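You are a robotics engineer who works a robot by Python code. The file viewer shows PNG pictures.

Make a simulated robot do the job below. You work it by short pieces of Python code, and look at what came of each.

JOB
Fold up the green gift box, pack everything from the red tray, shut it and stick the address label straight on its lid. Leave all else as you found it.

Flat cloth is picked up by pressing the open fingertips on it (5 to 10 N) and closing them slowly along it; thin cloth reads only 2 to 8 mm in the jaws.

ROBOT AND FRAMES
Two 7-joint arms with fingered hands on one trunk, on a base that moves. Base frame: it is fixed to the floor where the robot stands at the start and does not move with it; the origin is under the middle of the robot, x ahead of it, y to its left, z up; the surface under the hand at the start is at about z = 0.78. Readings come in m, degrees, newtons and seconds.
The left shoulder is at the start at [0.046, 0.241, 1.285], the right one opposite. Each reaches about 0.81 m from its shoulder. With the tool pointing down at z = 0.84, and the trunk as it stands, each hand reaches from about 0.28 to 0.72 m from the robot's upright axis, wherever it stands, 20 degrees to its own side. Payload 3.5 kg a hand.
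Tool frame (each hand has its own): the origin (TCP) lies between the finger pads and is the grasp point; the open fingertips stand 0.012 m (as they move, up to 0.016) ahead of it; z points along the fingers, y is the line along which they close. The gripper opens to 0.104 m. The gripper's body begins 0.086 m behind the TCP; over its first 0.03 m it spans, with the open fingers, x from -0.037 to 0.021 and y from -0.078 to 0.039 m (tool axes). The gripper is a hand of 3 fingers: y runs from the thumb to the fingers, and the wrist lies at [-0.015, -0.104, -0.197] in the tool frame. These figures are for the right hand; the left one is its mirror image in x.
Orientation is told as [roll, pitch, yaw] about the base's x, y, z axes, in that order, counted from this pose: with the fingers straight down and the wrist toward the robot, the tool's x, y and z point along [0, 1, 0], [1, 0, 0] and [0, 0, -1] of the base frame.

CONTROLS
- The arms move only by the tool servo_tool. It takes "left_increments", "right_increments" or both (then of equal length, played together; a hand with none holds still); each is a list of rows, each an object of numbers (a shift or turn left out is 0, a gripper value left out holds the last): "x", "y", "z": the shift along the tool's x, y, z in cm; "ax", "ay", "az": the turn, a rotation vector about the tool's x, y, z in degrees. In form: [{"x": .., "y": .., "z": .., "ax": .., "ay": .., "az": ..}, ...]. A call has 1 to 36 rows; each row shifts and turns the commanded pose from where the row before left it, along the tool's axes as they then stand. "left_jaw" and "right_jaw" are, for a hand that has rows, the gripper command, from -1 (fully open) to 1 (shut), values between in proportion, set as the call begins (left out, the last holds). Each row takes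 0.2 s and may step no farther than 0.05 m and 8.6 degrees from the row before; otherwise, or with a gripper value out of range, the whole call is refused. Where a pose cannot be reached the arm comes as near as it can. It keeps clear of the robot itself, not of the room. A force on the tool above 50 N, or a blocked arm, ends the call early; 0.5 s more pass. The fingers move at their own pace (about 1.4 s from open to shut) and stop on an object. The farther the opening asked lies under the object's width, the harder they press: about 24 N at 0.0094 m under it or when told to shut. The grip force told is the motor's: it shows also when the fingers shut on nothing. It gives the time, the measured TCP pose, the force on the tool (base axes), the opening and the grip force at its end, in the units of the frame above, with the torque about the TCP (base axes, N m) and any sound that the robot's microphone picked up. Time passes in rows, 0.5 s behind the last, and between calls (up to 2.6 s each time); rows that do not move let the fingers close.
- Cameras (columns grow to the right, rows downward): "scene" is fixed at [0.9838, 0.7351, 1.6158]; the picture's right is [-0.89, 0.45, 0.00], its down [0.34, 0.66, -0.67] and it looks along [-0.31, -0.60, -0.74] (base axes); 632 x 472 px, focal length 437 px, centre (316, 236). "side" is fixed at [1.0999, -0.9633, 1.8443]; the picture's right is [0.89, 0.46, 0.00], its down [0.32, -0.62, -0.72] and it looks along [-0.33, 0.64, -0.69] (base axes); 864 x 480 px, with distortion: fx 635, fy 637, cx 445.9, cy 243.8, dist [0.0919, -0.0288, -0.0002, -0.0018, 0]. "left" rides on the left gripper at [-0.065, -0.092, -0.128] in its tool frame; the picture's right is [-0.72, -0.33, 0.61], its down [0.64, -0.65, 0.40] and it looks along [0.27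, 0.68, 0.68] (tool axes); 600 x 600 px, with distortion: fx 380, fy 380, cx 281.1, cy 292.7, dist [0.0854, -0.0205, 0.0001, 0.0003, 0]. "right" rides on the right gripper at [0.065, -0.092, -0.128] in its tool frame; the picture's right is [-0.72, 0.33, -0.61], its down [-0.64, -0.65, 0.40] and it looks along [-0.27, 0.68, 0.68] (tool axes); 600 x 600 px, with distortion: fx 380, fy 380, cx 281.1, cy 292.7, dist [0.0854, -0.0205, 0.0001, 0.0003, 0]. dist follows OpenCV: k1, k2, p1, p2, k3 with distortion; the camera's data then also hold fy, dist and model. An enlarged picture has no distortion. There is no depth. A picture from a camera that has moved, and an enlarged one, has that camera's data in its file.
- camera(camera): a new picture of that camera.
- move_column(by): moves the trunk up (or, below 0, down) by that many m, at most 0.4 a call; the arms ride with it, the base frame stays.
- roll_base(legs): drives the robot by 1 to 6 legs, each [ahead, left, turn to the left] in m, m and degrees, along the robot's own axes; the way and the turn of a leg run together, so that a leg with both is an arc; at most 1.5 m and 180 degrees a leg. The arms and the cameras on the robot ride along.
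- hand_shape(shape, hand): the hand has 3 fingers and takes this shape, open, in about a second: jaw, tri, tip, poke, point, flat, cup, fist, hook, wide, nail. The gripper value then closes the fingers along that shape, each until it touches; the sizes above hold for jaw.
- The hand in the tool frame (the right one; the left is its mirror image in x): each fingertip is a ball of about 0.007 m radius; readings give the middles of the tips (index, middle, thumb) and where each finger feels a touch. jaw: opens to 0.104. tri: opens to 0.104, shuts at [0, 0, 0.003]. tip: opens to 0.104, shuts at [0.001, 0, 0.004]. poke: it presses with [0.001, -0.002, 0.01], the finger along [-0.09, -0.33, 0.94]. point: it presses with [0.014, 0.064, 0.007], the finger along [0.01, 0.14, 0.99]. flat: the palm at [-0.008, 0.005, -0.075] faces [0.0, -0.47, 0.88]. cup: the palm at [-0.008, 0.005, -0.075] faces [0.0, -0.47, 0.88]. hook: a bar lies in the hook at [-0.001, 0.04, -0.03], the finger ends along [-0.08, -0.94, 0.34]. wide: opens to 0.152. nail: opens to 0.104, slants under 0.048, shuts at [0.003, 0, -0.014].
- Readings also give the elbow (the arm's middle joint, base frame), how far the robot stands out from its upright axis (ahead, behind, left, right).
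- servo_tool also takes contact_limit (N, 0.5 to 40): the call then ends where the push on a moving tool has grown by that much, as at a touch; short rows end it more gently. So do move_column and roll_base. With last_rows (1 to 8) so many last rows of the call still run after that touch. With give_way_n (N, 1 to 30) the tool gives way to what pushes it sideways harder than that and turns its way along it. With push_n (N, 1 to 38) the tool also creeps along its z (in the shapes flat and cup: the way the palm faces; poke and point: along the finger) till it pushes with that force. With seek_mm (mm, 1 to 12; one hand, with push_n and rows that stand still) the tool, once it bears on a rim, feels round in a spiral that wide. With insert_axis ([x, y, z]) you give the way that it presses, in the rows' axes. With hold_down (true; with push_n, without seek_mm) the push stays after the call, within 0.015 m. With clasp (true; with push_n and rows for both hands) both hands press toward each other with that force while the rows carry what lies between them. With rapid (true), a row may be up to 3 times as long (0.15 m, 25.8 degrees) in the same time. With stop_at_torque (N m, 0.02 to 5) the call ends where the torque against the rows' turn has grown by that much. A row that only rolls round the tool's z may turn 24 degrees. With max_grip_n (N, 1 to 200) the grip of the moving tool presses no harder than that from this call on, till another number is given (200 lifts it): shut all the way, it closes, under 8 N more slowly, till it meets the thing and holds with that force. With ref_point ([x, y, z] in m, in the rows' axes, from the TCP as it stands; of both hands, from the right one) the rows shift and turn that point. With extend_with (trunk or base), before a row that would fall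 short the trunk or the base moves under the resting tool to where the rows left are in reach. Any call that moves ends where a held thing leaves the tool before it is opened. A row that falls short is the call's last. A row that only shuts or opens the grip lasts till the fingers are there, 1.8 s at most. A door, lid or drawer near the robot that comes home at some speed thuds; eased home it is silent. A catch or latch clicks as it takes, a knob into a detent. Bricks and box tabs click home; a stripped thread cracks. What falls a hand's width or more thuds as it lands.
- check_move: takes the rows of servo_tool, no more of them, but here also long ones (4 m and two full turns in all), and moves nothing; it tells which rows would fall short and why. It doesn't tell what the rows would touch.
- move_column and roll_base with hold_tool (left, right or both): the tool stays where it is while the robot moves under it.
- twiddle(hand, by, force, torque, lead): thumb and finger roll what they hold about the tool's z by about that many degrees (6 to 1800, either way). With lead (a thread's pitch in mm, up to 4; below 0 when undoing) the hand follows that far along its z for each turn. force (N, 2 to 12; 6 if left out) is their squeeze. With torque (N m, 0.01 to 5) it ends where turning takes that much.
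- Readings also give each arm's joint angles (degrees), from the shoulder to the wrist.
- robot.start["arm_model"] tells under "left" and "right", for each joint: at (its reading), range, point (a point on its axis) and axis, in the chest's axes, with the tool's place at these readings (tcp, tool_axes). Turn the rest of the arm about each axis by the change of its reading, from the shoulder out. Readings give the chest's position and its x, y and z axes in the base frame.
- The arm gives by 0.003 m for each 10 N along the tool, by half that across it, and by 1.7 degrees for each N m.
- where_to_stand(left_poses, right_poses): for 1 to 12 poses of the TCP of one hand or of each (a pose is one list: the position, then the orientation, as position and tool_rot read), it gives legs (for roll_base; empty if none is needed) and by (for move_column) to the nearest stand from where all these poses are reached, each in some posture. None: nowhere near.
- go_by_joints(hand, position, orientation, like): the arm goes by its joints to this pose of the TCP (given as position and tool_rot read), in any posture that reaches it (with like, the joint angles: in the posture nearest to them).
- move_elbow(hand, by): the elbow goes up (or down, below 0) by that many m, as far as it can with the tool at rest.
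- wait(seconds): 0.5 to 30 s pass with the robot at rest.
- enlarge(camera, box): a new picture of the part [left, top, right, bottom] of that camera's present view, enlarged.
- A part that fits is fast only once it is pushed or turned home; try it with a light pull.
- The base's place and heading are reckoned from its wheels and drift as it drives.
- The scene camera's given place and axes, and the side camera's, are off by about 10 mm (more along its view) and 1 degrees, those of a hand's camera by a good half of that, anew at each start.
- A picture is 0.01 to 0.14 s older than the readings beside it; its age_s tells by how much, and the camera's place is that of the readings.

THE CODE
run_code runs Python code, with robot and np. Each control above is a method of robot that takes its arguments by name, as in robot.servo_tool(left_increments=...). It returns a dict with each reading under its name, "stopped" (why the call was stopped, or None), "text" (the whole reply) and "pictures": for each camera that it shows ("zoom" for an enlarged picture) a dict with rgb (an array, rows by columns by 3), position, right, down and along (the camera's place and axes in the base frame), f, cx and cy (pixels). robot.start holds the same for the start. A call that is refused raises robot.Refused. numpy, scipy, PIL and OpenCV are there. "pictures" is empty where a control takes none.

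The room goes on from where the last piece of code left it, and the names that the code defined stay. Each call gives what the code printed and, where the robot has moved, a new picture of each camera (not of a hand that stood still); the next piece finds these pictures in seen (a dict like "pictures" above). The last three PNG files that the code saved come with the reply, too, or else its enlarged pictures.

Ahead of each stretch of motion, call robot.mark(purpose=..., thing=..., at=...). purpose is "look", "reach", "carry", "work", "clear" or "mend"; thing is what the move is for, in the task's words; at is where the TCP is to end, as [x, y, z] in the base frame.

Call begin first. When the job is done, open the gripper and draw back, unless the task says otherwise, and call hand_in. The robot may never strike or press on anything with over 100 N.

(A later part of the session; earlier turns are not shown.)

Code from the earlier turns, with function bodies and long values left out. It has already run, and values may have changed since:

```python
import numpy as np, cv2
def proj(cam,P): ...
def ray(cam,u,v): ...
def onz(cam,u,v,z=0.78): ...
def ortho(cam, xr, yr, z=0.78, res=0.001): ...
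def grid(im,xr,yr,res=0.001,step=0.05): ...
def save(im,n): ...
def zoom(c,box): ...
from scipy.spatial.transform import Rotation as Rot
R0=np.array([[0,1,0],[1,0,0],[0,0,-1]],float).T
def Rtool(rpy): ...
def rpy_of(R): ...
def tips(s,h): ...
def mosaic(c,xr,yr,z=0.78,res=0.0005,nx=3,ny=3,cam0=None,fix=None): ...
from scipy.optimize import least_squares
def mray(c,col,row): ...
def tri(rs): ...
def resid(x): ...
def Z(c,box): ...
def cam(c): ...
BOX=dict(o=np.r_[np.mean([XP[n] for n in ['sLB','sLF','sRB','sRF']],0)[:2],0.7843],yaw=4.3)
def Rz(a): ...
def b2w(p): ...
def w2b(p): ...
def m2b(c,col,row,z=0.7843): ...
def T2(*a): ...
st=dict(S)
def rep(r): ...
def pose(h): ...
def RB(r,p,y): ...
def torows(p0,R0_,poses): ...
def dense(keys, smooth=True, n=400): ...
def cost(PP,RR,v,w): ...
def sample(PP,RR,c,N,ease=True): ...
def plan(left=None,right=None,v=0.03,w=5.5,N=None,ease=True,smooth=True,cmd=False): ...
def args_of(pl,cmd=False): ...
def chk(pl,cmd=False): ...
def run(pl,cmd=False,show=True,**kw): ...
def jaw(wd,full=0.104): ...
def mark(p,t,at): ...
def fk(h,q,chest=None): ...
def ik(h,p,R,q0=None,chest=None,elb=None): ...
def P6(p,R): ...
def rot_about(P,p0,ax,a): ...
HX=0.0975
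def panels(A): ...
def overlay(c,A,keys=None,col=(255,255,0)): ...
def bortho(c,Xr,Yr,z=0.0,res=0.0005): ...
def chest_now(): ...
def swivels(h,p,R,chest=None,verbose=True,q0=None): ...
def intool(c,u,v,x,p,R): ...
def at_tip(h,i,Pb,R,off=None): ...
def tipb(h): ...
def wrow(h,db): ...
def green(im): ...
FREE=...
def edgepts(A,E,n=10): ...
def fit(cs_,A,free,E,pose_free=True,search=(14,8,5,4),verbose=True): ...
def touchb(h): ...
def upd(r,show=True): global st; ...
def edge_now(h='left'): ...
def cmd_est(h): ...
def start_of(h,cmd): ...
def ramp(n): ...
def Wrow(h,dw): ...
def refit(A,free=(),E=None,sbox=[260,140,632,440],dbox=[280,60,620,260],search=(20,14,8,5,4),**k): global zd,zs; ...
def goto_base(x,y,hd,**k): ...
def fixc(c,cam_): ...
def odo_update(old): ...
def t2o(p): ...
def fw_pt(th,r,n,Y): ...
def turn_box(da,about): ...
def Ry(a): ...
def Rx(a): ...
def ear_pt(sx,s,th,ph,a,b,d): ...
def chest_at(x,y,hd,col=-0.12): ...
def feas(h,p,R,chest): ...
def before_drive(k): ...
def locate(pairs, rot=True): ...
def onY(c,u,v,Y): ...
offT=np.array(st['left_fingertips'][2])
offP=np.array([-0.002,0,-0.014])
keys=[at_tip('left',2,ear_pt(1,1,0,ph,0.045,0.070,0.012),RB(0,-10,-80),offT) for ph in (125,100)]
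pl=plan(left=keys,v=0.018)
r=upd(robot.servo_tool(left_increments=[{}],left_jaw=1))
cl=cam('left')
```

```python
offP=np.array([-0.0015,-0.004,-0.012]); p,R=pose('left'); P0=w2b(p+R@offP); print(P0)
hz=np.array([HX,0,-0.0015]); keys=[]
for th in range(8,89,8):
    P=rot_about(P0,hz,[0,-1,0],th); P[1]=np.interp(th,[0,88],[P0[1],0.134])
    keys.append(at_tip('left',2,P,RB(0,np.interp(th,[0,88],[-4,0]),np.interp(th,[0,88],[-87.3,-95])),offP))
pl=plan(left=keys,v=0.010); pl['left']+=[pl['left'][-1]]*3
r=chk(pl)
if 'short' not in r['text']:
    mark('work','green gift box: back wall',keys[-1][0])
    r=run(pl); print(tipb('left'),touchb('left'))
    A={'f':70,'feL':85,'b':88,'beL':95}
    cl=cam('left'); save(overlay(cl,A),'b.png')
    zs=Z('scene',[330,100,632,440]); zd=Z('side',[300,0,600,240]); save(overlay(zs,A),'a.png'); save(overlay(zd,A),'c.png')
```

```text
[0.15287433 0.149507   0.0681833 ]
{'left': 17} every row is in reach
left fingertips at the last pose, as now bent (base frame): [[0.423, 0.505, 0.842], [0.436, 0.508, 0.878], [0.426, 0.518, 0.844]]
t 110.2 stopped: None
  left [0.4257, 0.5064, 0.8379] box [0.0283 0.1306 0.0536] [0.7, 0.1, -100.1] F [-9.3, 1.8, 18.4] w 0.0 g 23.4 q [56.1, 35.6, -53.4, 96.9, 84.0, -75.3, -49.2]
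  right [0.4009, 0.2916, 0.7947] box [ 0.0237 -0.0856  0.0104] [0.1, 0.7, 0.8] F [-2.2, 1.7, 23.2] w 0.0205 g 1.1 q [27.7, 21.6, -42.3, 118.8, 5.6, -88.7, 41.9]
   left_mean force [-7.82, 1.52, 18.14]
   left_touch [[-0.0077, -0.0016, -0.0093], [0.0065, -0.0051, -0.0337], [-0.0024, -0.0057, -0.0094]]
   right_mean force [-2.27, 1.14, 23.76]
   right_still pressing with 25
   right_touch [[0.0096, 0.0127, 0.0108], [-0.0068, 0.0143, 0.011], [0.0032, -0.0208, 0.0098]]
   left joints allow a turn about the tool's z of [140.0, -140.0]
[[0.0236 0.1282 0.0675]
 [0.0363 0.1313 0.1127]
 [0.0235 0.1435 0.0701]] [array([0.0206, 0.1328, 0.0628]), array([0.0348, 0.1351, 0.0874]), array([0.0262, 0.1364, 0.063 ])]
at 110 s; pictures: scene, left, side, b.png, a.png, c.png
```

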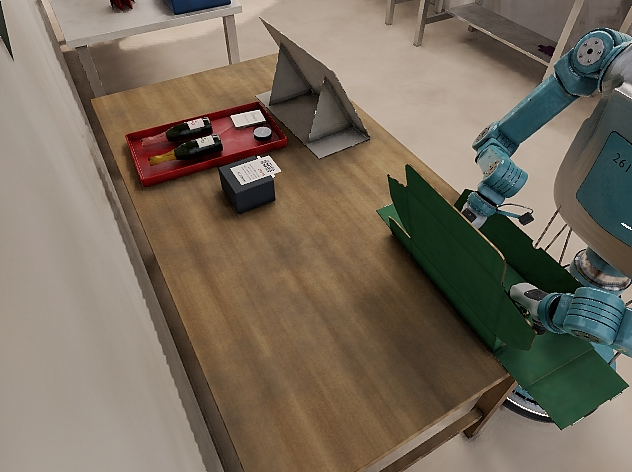

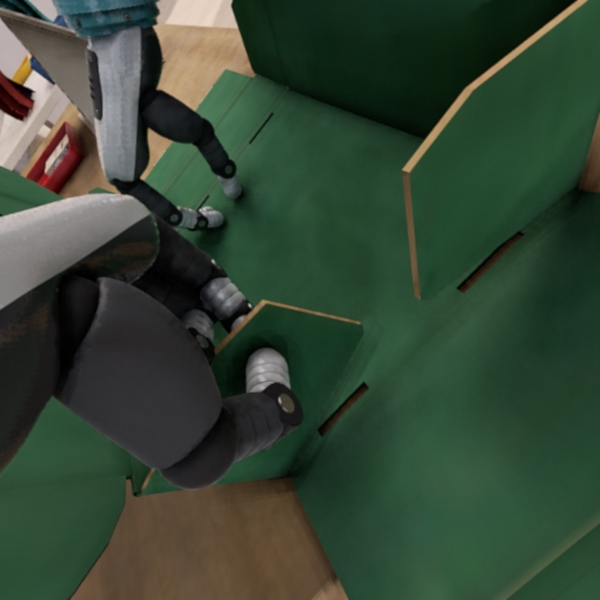

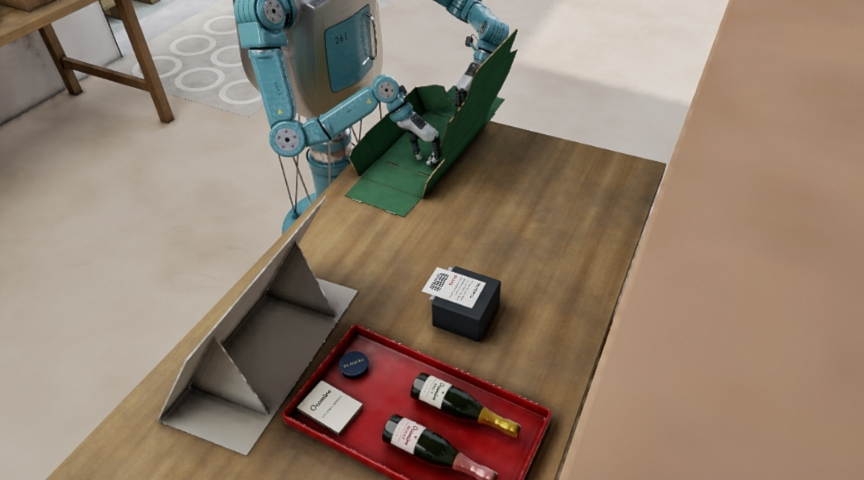

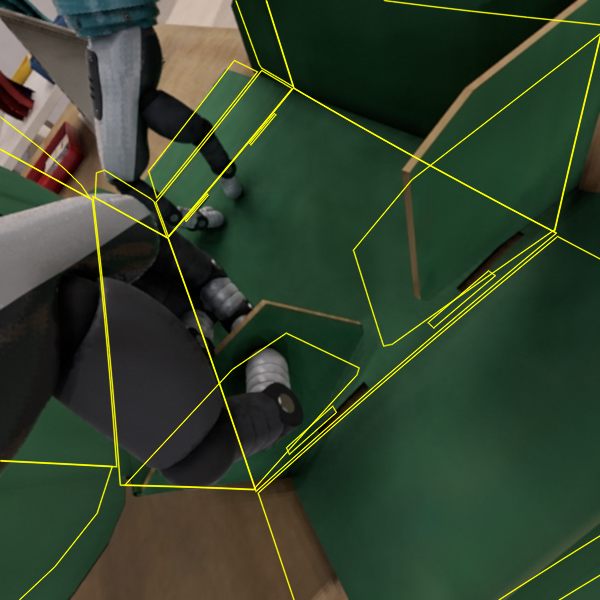

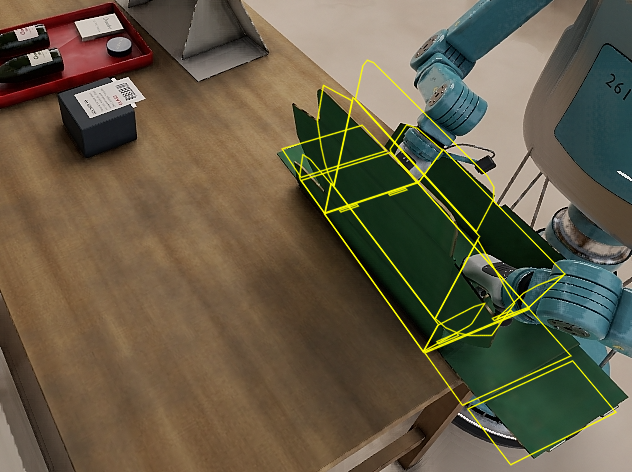

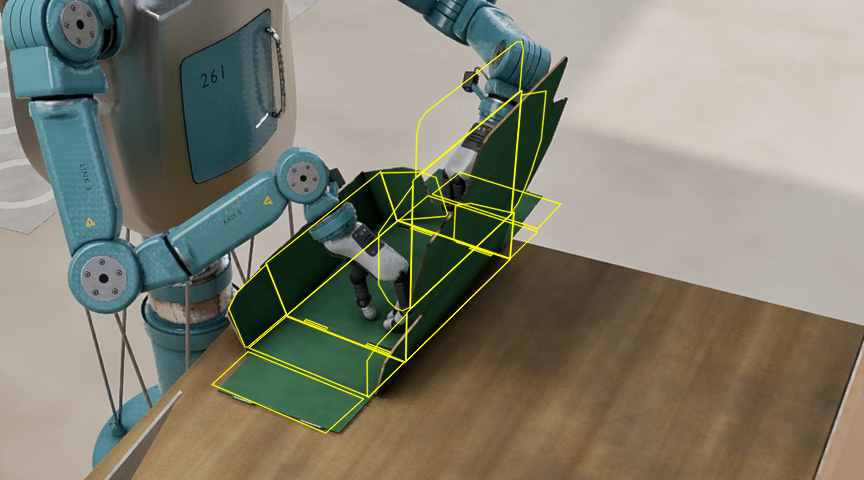

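```python
def locate2(pairs,A,free):
    # pairs: (cam,u,v,panel,index) or (cam,u,v,[X,Y,z])
    A=dict(A)
    def f(x):
        BOX['o']=np.array([x[0],x[1],BOX['o'][2]]);BOX['yaw']=x[2]
        for k,v in zip(free,x[3:]): A[k]=v
        P=panels(A)
        return np.concatenate([proj(q[0],b2w(P[q[3]][q[4]] if isinstance(q[3],str) else q[3]))-[q[1],q[2]] for q in pairs])
    s=least_squares(f,np.r_[BOX['o'][:2],BOX['yaw'],[A.get(k,0) for k in free]],x_scale=np.r_[.001,.001,.3,[1]*len(free)]); f(s.x); print(s.fun.round(1),BOX,{k:round(v,1) for k,v in A.items()}); return A
A=locate2([(cl,319,433,[0.069,0.136,0]),(cl,366,384,[0.033,0.136,0]),(cl,461,290,[-0.033,0.136,0]),(cl,521,233,[-0.069,0.136,0]),(cl,251,143,[-0.033,-0.136,0]),(cl,272,114,[-0.069,-0.136,0]),
 (cl,263,301,'beL',3),(cl,361,323,'beL',2),(cl,406,171,'feL',3),(cl,417,297,'feL',2),(cl,470,87,'feL',4)],{'f':70,'feL':85,'b':80,'beL':95},['f','feL','b','beL'])
A['lid']=-3
A=fit([zs,zd],A,['lid','dL','dR'],{k:FREE[k] for k in('tuck','dL','dR')},pose_free=False,search=(25,15,8,5))
save(overlay(cl,A),'b.png'); save(overlay(zs,A),'a.png'); save(overlay(zd,A),'c.png'); print(tipb('left'),touchb('left'),tipb('right'))
```

```text
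[ 0.6 -0.   0.2  1.   0.2  0.  -0.6 -0.9 -1.8 -0.5  0.7 -2.   0.8 -0.
 -2.1  2.   0.2 -2.8  1.8 -1.  -0.5  3. ] {'o': array([0.37425348, 0.37982918, 0.7843    ]), 'yaw': np.float64(-0.8646760218785084)} {'f': np.float64(66.9), 'feL': np.float64(85.9), 'b': np.float64(76.4), 'beL': np.float64(99.2)}
fit 41 med 0.26 mm [0.3743 0.3798 0.7843] -0.86 {'lid': np.float64(-2.8), 'dL': np.float64(-1.0), 'dR': np.float64(0.4)}
[[0.0447 0.1254 0.0675]
 [0.0576 0.1274 0.1127]
 [0.0458 0.1406 0.0701]] [array([0.0421, 0.1302, 0.0628]), array([0.0563, 0.1313, 0.0874]), array([0.048 , 0.1333, 0.063 ])] [[ 0.0414 -0.0816  0.0067]
 [ 0.044  -0.099   0.0076]
 [ 0.0109 -0.09    0.009 ]]
at 110 s; pictures: b.png, a.png, c.png
```

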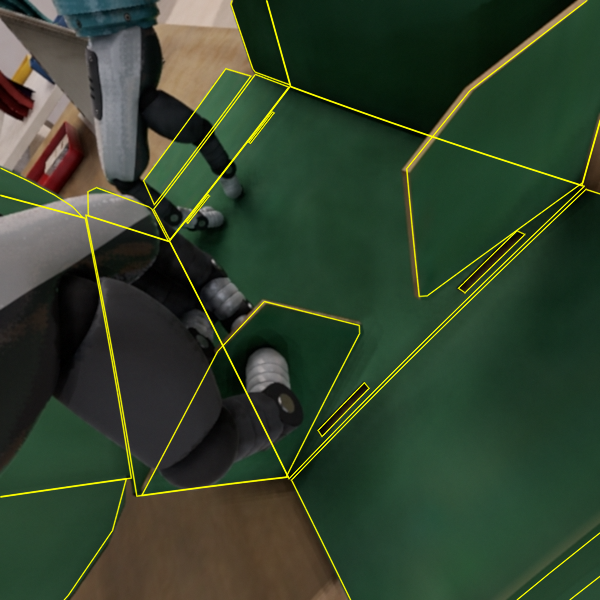

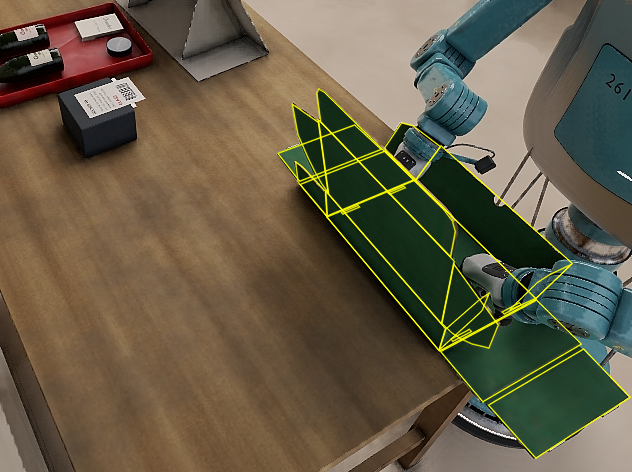

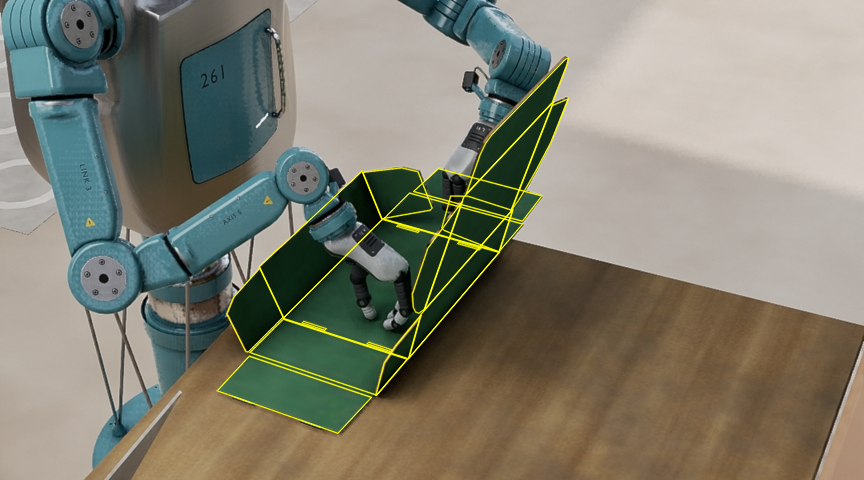

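```python
mark('work','green gift box: back wall',pose('left')[0]+[-0.017,0,-0.012])
r=upd(robot.servo_tool(left_increments=[wrow('left',d) for d in ([-0.005,0,-0.0022],[-0.0045,0,-0.003],[-0.004,0,-0.0035],[-0.003,0,-0.0035])]+[{}]*3)); print(tipb('left'),touchb('left'))
cl=cam('left'); A['b']=89; save(overlay(cl,A),'b.png')
zs=Z('scene',[330,100,632,440]); zd=Z('side',[300,0,600,240]); save(overlay(zd,A),'c.png')
```

```text
t 111.7 stopped: None
  left [0.4104, 0.507, 0.8217] box [0.0342 0.1277 0.0374] [0.9, 0.2, -100.1] F [-5.0, 1.1, 12.7] w 0.0 g 24.4 q [53.4, 36.8, -54.0, 100.0, 81.9, -73.3, -48.2]
  right [0.4011, 0.2916, 0.7947] box [ 0.0282 -0.0878  0.0104] [0.2, 0.8, 0.7] F [-2.6, 1.3, 23.7] w 0.0205 g 1.2 q [27.7, 21.6, -42.3, 118.8, 5.8, -88.8, 41.9]
   left_mean force [-4.77, 0.85, 12.07]
   left_touch [[-0.0077, -0.002, -0.0081], [0.0085, -0.0056, -0.0354], [-0.0014, -0.0064, -0.0089]]
   right_mean force [-3.37, 0.6, 24.0]
   right_still pressing with 25
   right_touch [[0.0096, 0.0124, 0.0113], [-0.0072, 0.0142, 0.0108], [0.0037, -0.0206, 0.0113]]
   left joints allow a turn about the tool's z of [150.0, -140.0]
[[0.0292 0.1258 0.0509]
 [0.0425 0.1267 0.0975]
 [0.0304 0.1409 0.0539]] [array([0.0268, 0.1309, 0.0454]), array([0.0429, 0.1318, 0.0729]), array([0.0337, 0.1342, 0.0463])]
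at 112 s; pictures: scene, left, side, b.png, c.png
```

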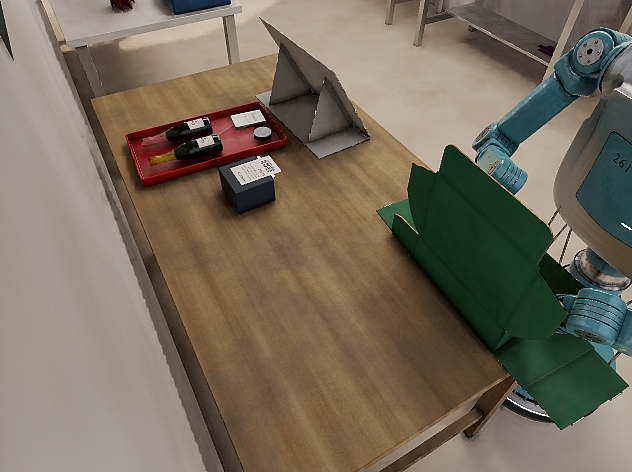

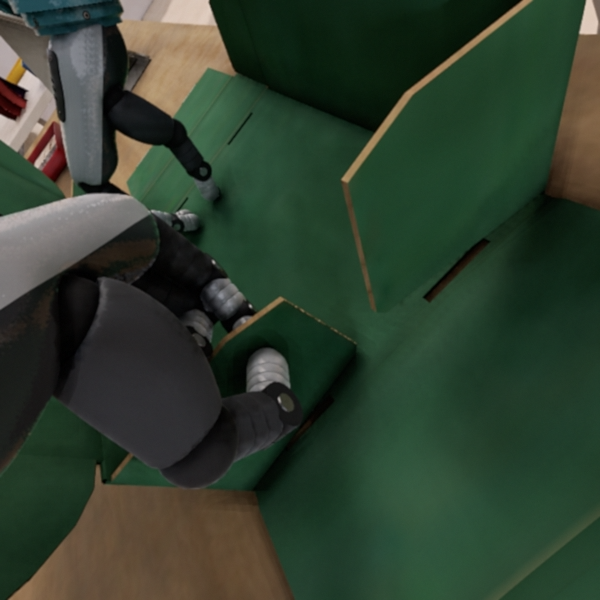

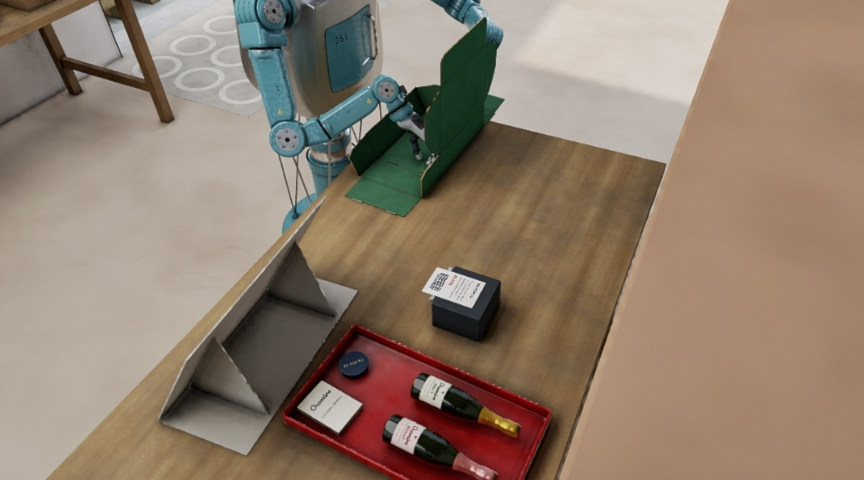

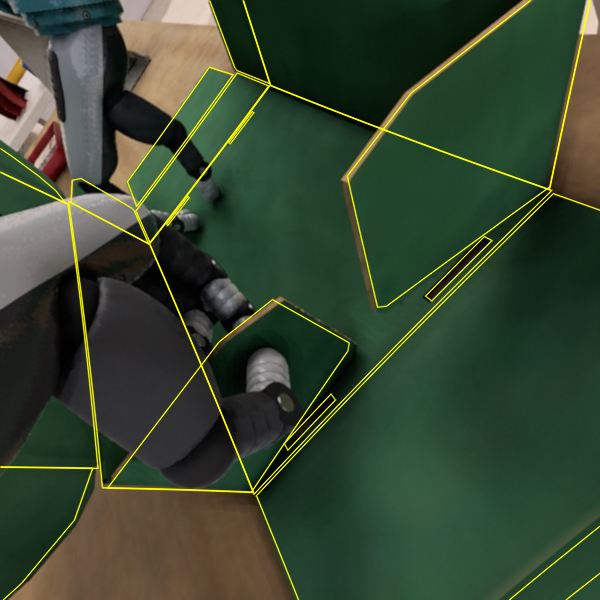

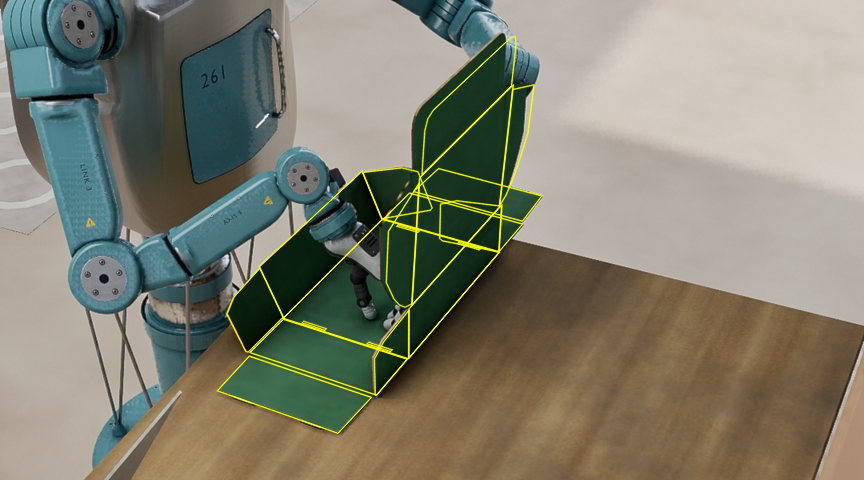

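```python
mark('work','green gift box: hold the back wall up',pose('left')[0])
r=upd(robot.servo_tool(left_increments=[wrow('left',[-0.0008,0,0]),{},{}],push_n=16,hold_down=True))
A['b']=91
def earR_pose(ph,b=0.062,a=0.047,tilt=28,lag=0,d=0.0015): return (b2w(ear_pt(1,-1,91,ph,a,b,d)),Rz(BOX['yaw']-ph+lag)@Rx(tilt)@R0)
kr=[(b2w([0.025,-0.09,0.04]),RB(0,0,0)),(b2w([0.03,-0.17,0.07]),RB(12,0,0)),(b2w([0.06,-0.255,0.07]),RB(26,0,0)),earR_pose(0,b=0.112,a=0.06),earR_pose(0)]
pl=plan(right=kr,v=0.03); chk(pl)
for tilt in (28,40):
  for ph,lag in ((90,0),(95,10),(95,0)):
    print(tilt,ph,lag,feas('right',*earR_pose(ph,tilt=tilt,lag=lag),None))
pl2=dict(right=pl['right']+[earR_pose(ph,lag=ph/95*8) for ph in np.linspace(8,95,12)]); r=chk(pl2)
```

```text
t 112.7 stopped: None
  left [0.4091, 0.5059, 0.8207] box [0.0329 0.1266 0.0364] [0.9, 0.2, -100.1] F [-5.4, 0.5, 16.0] w 0.0 g 24.0 q [53.2, 36.7, -54.1, 100.0, 81.8, -73.1, -48.3]
  right [0.401, 0.2915, 0.7947] box [ 0.0281 -0.0879  0.0104] [0.2, 0.8, 0.7] F [-1.7, 1.8, 23.3] w 0.0205 g 1.6 q [27.7, 21.6, -42.3, 118.8, 5.7, -88.8, 41.9]
   left_mean force [-5.13, 0.39, 13.7]
   left_still pressing with 16
   left_touch [[-0.0083, -0.0023, -0.0071], [0.0085, -0.0064, -0.0367], [-0.002, -0.0058, -0.0095]]
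   right_mean force [-2.58, 1.12, 23.8]
   right_still pressing with 25
   right_touch [[0.0095, 0.0133, 0.0111], [-0.0065, 0.0138, 0.0106], [0.0028, -0.0197, 0.0104]]
   left joints allow a turn about the tool's z of [150.0, -140.0]
{'right': 11} every row is in reach
right fingertips at the last pose, as now bent (base frame): [[0.481, 0.182, 0.824], [0.484, 0.167, 0.816], [0.451, 0.176, 0.822]]
28 90 0 0-0
28 95 10 0-15
28 95 0 0-0
40 90 0 0-15
40 95 10 0-30
40 95 0 0-15
{'right': 23} every row is in reach
right fingertips at the last pose, as now bent (base frame): [[0.413, 0.23, 0.824], [0.398, 0.226, 0.816], [0.406, 0.26, 0.821]]
at 113 s; pictures: scene, side
```

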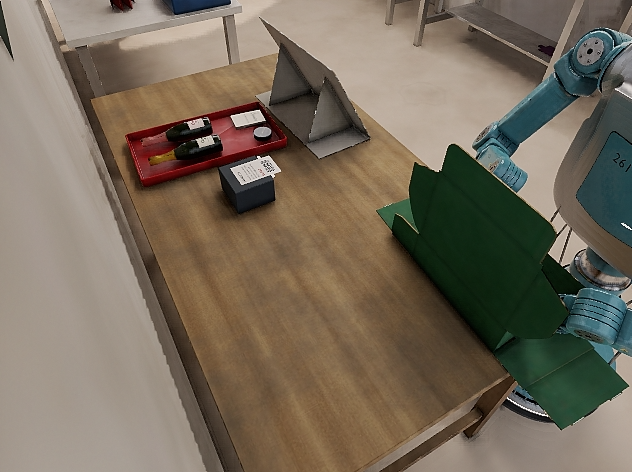

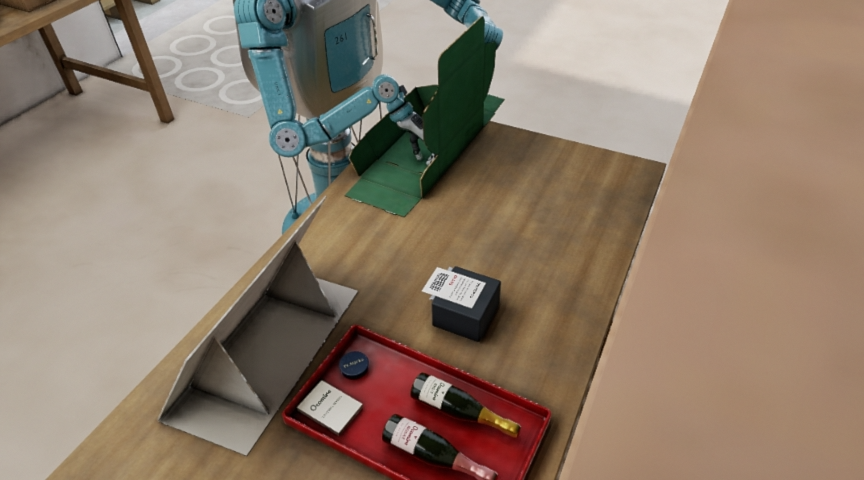

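```python
o=swivels('right',*earR_pose(95,lag=8),verbose=False)
for s_,e,q,el in o[:3]: print(s_,round(e,1),q.round(0),w2b(el).round(3),w2b(fk('right',q)[2][4]).round(3),w2b(fk('right',q)[2][5]).round(3))
kr=[(b2w([0.024,-0.09,0.04]),RB(0,0,0)),(b2w([0.026,-0.17,0.07]),RB(12,0,0)),(b2w([0.055,-0.258,0.072]),RB(26,0,0)),earR_pose(0,b=0.118,a=0.066),earR_pose(0,b=0.095,a=0.06),earR_pose(0)]
pl=plan(right=kr,v=0.025); r=chk(pl)
if 'short' not in r['text']:
    mark('reach','green gift box: back right ear',kr[-1][0])
    r=run(pl,right_jaw=jaw(0.05)); print(tipb('right'),touchb('right'))
    cr=cam('right'); cl=cam('left'); save(np.hstack([overlay(cl,A),overlay(cr,A)]),'b.png')
    zd=Z('side',[300,0,600,240]); save(overlay(zd,A),'c.png')
```

```text
0 0.0 [  17.   -5.  -32.  114.  -48. -109.  103.] [-0.295 -0.155  0.084] [-0.216 -0.113  0.109] [-0.076 -0.037  0.213]
15 1.4 [  22.    2.  -38.  114.  -40. -115.  110.] [-0.274 -0.192  0.087] [-0.2   -0.139  0.111] [-0.077 -0.038  0.213]
30 5.8 [  22.    3.  -39.  114.  -40. -115.  110.] [-0.273 -0.194  0.087] [-0.2   -0.141  0.111] [-0.077 -0.038  0.212]
{'right': 14} every row is in reach
right fingertips at the last pose, as now bent (base frame): [[0.481, 0.182, 0.824], [0.484, 0.167, 0.816], [0.451, 0.176, 0.822]]
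t 116.5 stopped: None
  left [0.4096, 0.506, 0.8198] box [0.0334 0.1267 0.0355] [0.8, 0.3, -100.0] F [-4.4, -0.7, 16.0] w 0.0 g 23.8 q [53.3, 36.7, -54.1, 99.9, 81.9, -73.2, -48.2]
  right [0.4673, 0.1777, 0.8237] box [ 0.0961 -0.2007  0.0394] [27.7, 0.5, -0.6] F [0.7, -0.7, 0.5] w 0.049 g 0.0 q [25.6, 32.6, -13.1, 102.5, 50.2, -66.7, 23.3]
   left_still pressing with 16
   left_touch [[-0.0085, -0.0023, -0.0081], [0.0079, -0.007, -0.0363], [-0.0017, -0.0057, -0.0093]]
   right joints allow a turn about the tool's z of [170.0, -110.0]
[[ 0.1273 -0.1935  0.0382]
 [ 0.1269 -0.2084  0.0304]
 [ 0.0632 -0.2004  0.0372]] [None, None, None]
at 117 s; pictures: scene, right, side, b.png, c.png
```

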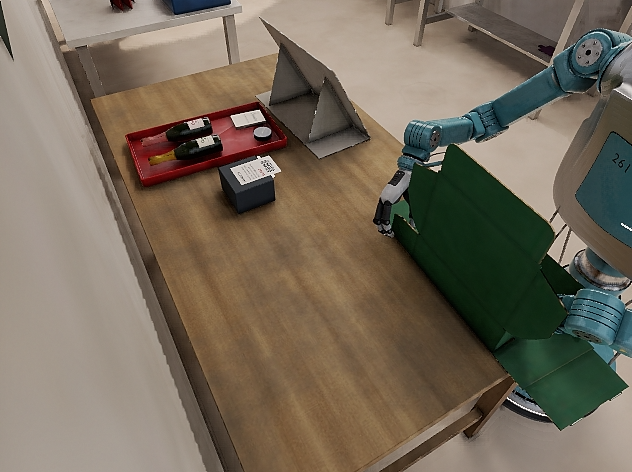

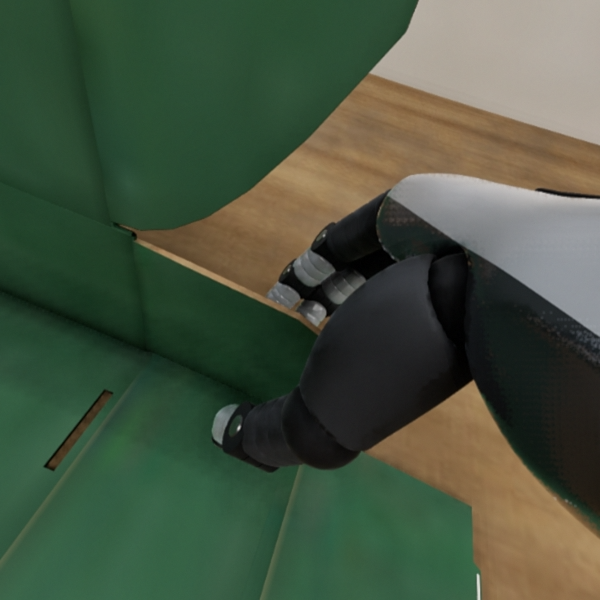

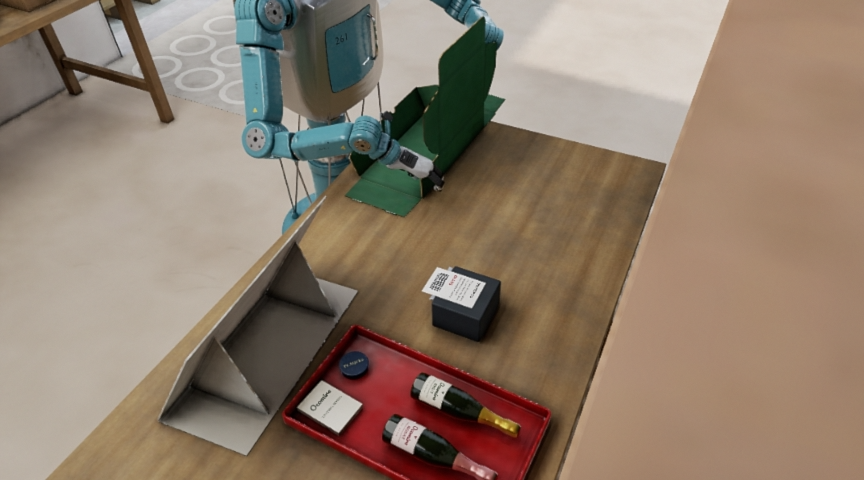

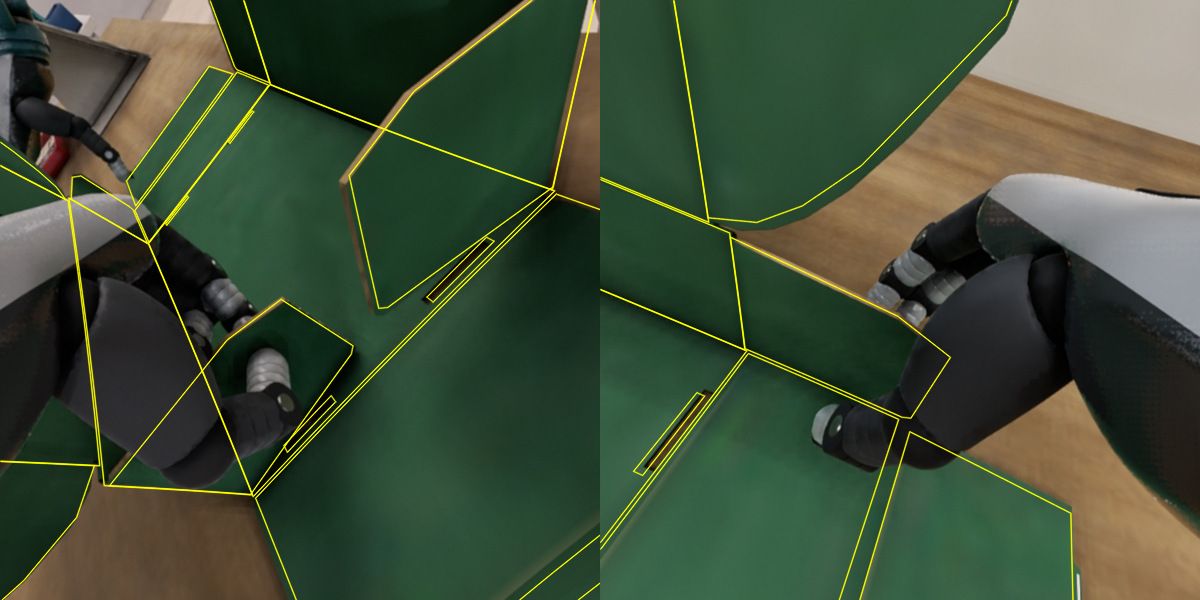

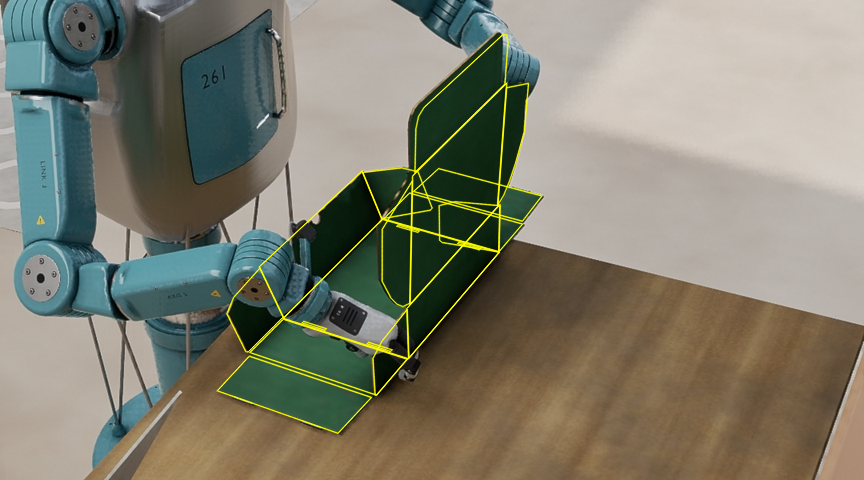

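```python
def cmd_est(h):
    p,R=pose(h); F=np.array(st[h+'_contact_force'],float); T=np.array(st[h+'_wrist_torque'],float)
    if np.linalg.norm(F)<1.6: return p,R
    z=R[:,2]; Fz=F@z; kz=0.00055 if abs(Fz)>8 else 0.0003
    return p-(kz*Fz*z+0.00015*(F-Fz*z)), Rot.from_rotvec(-np.radians(1.7)*T).as_matrix()@R
keys=[earR_pose(ph,b=0.063,a=0.042,lag=ph/97*9) for ph in np.linspace(12,97,9)]
pl=plan(right=keys,v=0.015,w=5.5); r=chk(pl)
if 'short' not in r['text']:
    mark('work','green gift box: back right ear',keys[-1][0])
    r=run(pl,right_jaw=jaw(0.02)); print(tipb('right'),touchb('right'))
    A['beR']=90
    cr=cam('right'); cl=cam('left'); save(np.hstack([overlay(cl,A),overlay(cr,A)]),'b.png')
    zd=Z('side',[300,0,600,240]); save(overlay(zd,A),'c.png')
```

```text
{'right': 17} every row is in reach
right fingertips at the last pose, as now bent (base frame): [[0.415, 0.212, 0.825], [0.4, 0.212, 0.817], [0.408, 0.277, 0.823]]
t 120.5 stopped: None
  left [0.4097, 0.5065, 0.8198] box [0.0335 0.1272 0.0355] [0.6, 0.4, -100.0] F [-2.9, 0.9, 16.4] w 0.0 g 23.8 q [53.3, 36.7, -54.1, 99.7, 82.0, -73.3, -48.3]
  right [0.4076, 0.2439, 0.8255] box [ 0.0354 -0.1354  0.0412] [27.8, -0.1, -89.3] F [-0.2, -3.4, 0.0] w 0.02 g 0.0 q [19.9, -0.9, -36.6, 112.6, -43.7, -113.1, 108.9]
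   left_still pressing with 16
   left_touch [[-0.0074, -0.0019, -0.008], [0.0081, -0.007, -0.0371], [-0.0021, -0.0065, -0.0095]]
   right_touch [[0.0055, 0.011, 0.0046], [-0.0125, 0.0128, 0.0034], None]
   right joints allow a turn about the tool's z of [10.0, -180.0]
[[ 0.0434 -0.1534  0.04  ]
 [ 0.0276 -0.1538  0.0315]
 [ 0.0365 -0.1168  0.0387]] [array([ 0.0427, -0.1462,  0.0397]), array([ 0.0263, -0.1485,  0.0324]), None]
at 120 s; pictures: scene, right, side, b.png, c.png
```

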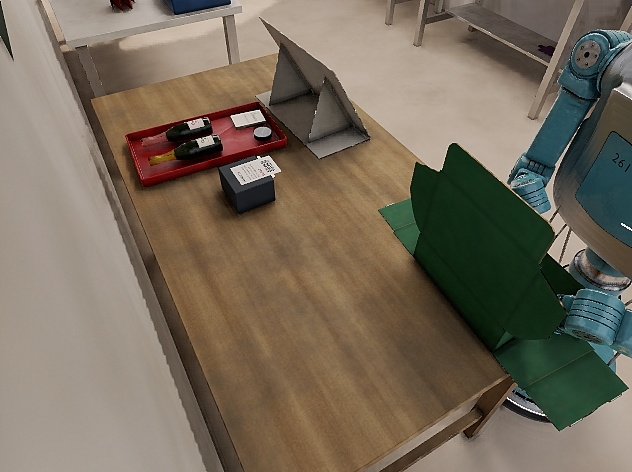

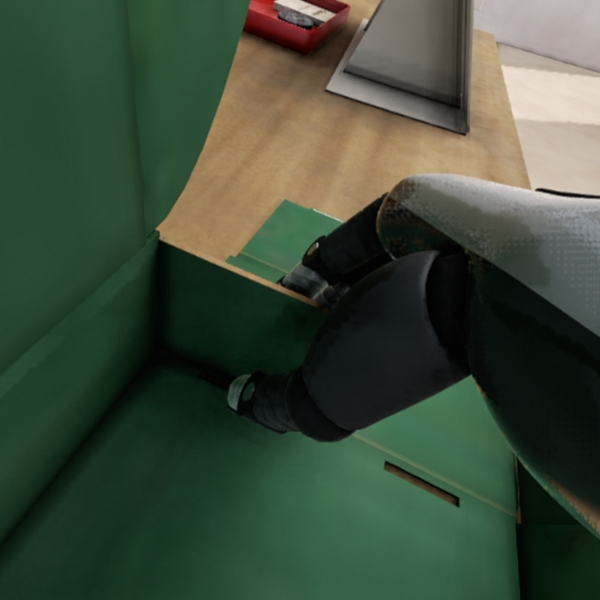

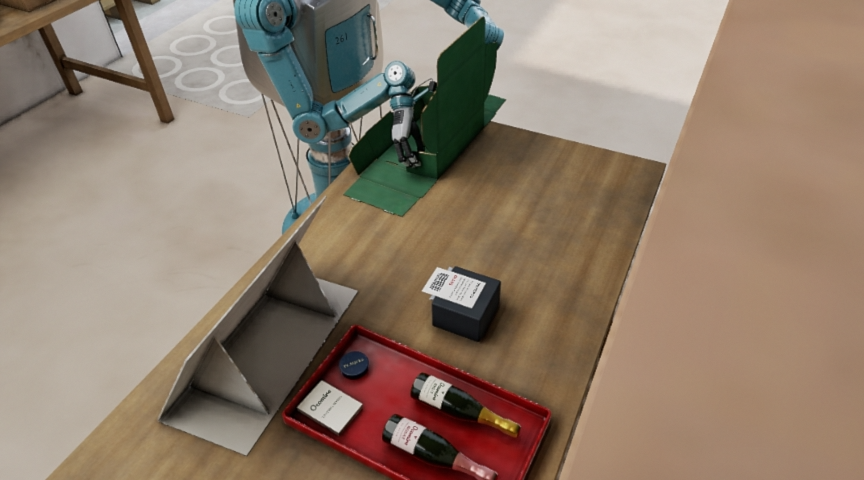

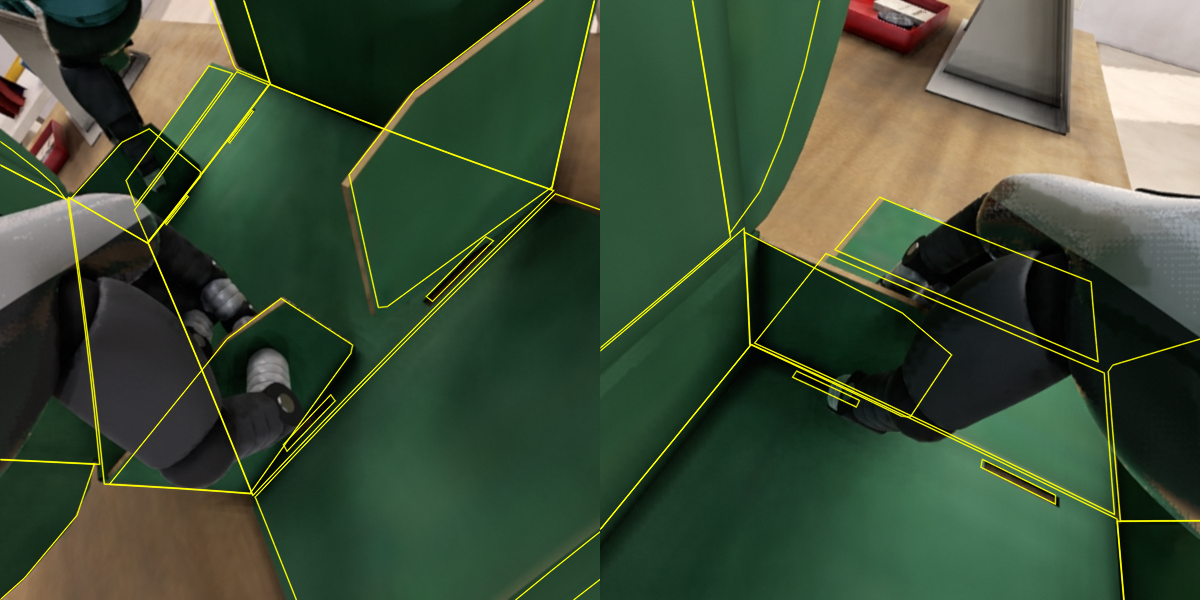

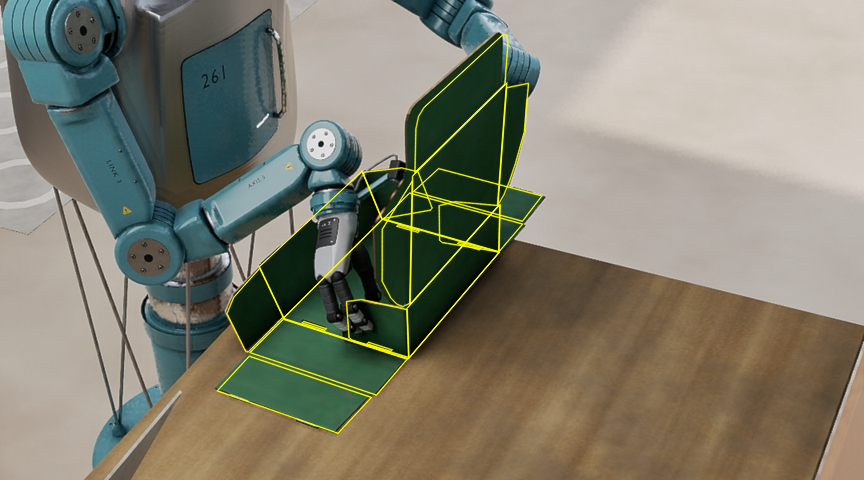

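```python
mark('work','green gift box: hold the back wall up',pose('right')[0])
r=upd(robot.servo_tool(right_increments=[{}],right_jaw=1)); print(tipb('right'),touchb('right'))
r=upd(robot.servo_tool(right_increments=[wrow('right',[0,0,-0.0017])]*3+[{}]*3)); print(tipb('right'),touchb('right'))
cr=cam('right'); cl=cam('left'); save(np.hstack([overlay(cl,A),overlay(cr,A)]),'b.png')
```

```text
t 122.1 stopped: None
  left [0.4097, 0.5065, 0.8198] box [0.0335 0.1272 0.0355] [0.6, 0.4, -100.0] F [-3.8, 0.9, 15.7] w 0.0 g 23.9 q [53.3, 36.7, -54.1, 99.8, 82.0, -73.3, -48.3]
  right [0.4085, 0.2432, 0.8237] box [ 0.0363 -0.1361  0.0394] [27.9, -0.2, -89.3] F [1.0, -1.8, -0.2] w 0.0098 g 24.4 q [19.8, -0.8, -36.6, 112.6, -43.9, -112.9, 109.0]
   left_mean force [-3.1, 1.23, 15.52]
   left_still pressing with 16
   left_touch [[-0.0075, -0.002, -0.0082], [0.0083, -0.0067, -0.0369], [-0.0014, -0.0072, -0.009]]
   right_mean force [0.22, -1.85, 0.23]
   right_touch [[0.0049, 0.0098, 0.0034], [-0.0105, 0.01, 0.0029], [0.001, 0.0068, -0.0001]]
   right joints allow a turn about the tool's z of [10.0, -180.0]
[[ 0.0425 -0.1502  0.0382]
 [ 0.0286 -0.1522  0.0321]
 [ 0.0373 -0.1379  0.0404]] [array([ 0.0425, -0.1457,  0.0387]), array([ 0.0287, -0.1463,  0.032 ]), array([ 0.0373, -0.1429,  0.04  ])]
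t 123.3 stopped: None
  left [0.4097, 0.5065, 0.8198] box [0.0335 0.1272 0.0355] [0.6, 0.4, -100.0] F [-2.9, 1.4, 14.7] w 0.0 g 24.0 q [53.3, 36.6, -54.1, 99.7, 82.0, -73.3, -48.3]
  right [0.4079, 0.2432, 0.8248] box [ 0.0357 -0.1361  0.0405] [28.1, -0.4, -89.4] F [0.3, -2.3, 7.3] w 0.0097 g 23.7 q [19.6, -0.8, -36.8, 112.4, -44.1, -112.5, 109.3]
   left_mean force [-2.3, 0.88, 15.53]
   left_still pressing with 16
   left_touch [[-0.0081, -0.0016, -0.0084], [0.0083, -0.007, -0.037], [-0.0014, -0.0074, -0.0085]]
   right_mean force [0.31, -2.64, 7.19]
   right_touch [[0.0052, 0.0101, 0.0033], [-0.0105, 0.0103, 0.0023], [0.0002, 0.0067, 0.0]]
   right joints allow a turn about the tool's z of [10.0, -180.0]
[[ 0.0419 -0.1503  0.0394]
 [ 0.028  -0.1523  0.0332]
 [ 0.0367 -0.1379  0.0415]] [array([ 0.0421, -0.146 ,  0.0401]), array([ 0.0278, -0.1467,  0.0336]), array([ 0.0361, -0.1428,  0.0406])]
at 123 s; pictures: scene, right, side, b.png
```

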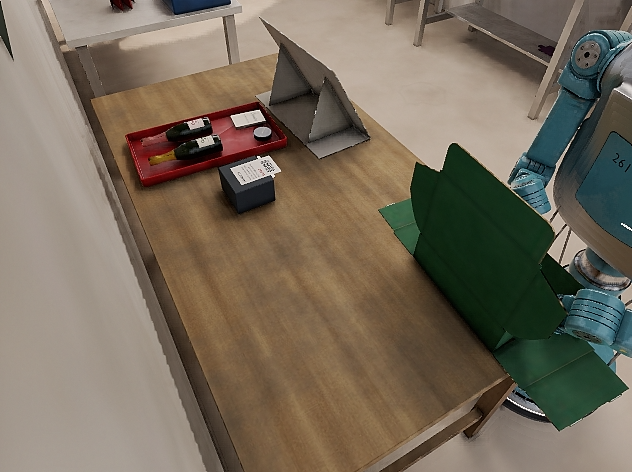

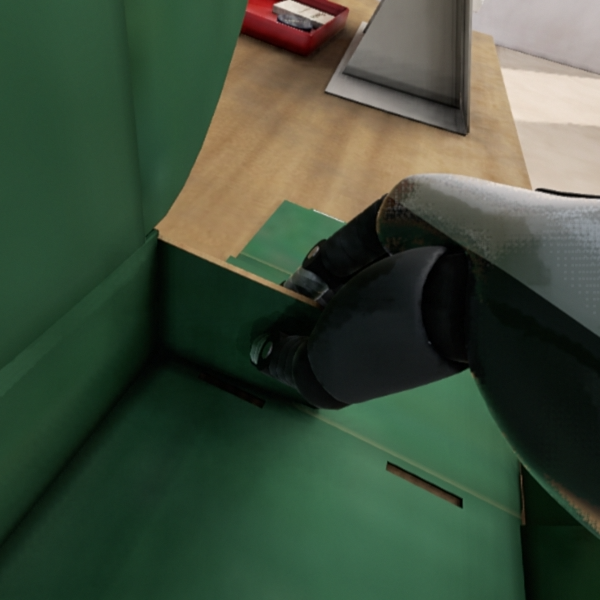

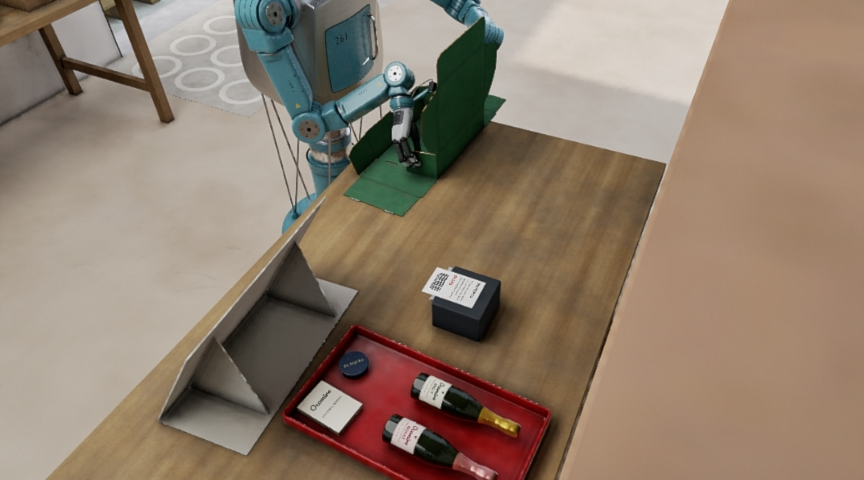

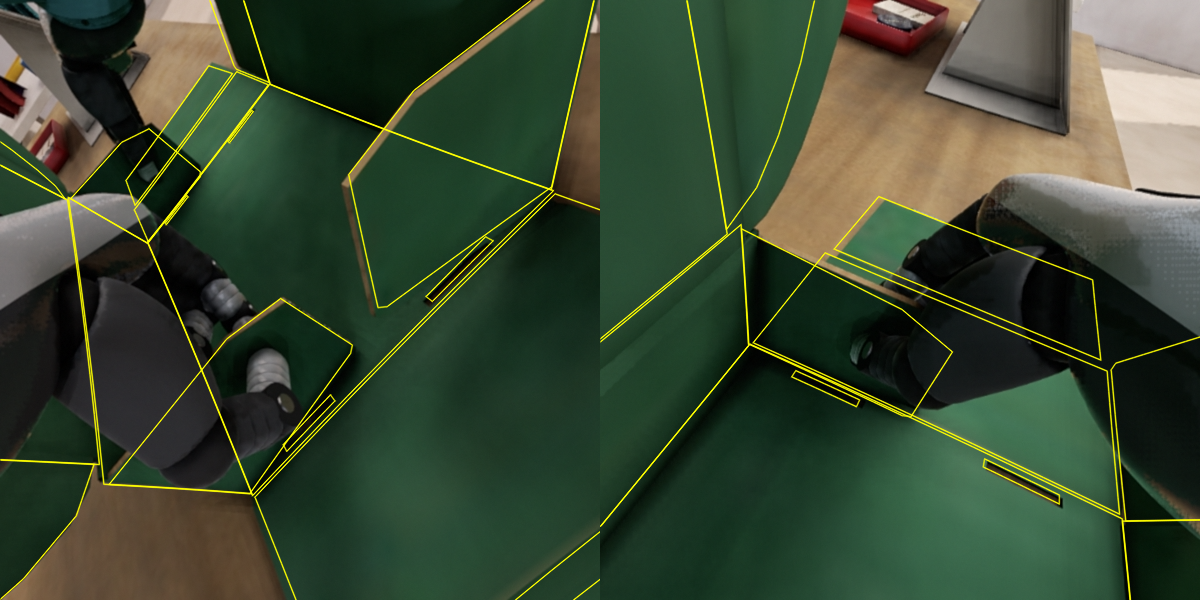

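```python
zs=Z('scene',[350,120,632,440]); zd=Z('side',[320,0,560,230])
A=fit([zs,zd],A,[],{'iL':[0,1,2],'iR':[0,1,2]},search=(10,6,4))
A=fit([zs,zd],A,['lid'],{k:FREE[k] for k in('tuck','dL','dR')},pose_free=False,search=(12,8,5))
A=fit([zs,zd],A,['b','lid'],{k:FREE[k] for k in('tuck','dL','dR')},pose_free=False,search=(12,8,5))
P=panels(A); print(P['tuck'].round(4),P['dL'].round(4))
save(overlay(zs,A),'a.png'); save(overlay(zd,A),'c.png')
z=Z('left',[0,400,300,600]); save(overlay(z,A),'b.png')
```

```text
fit 56 med 0.83 mm [0.3747 0.3817 0.7843] -2.01 {}
fit 48 med 0.25 mm [0.3747 0.3817 0.7843] -2.01 {'lid': np.float64(-0.7)}
fit 44 med 0.08 mm [0.3747 0.3817 0.7843] -2.01 {'b': np.float64(92.9), 'lid': np.float64(-3.1)}
[[ 0.0943 -0.126   0.2704]
 [ 0.0945 -0.126   0.3274]
 [ 0.0946 -0.12    0.3404]
 [ 0.0946 -0.107   0.3454]
 [ 0.0946  0.107   0.3454]
 [ 0.0946  0.12    0.3404]
 [ 0.0945  0.126   0.3274]
 [ 0.0943  0.126   0.2704]] [[0.0934 0.132  0.0834]
 [0.0938 0.151  0.0904]
 [0.0941 0.167  0.1044]
 [0.0945 0.183  0.1244]
 [0.095  0.205  0.1631]
 [0.0953 0.205  0.2364]
 [0.0942 0.132  0.2624]]
at 123 s; pictures: a.png, c.png, b.png
```

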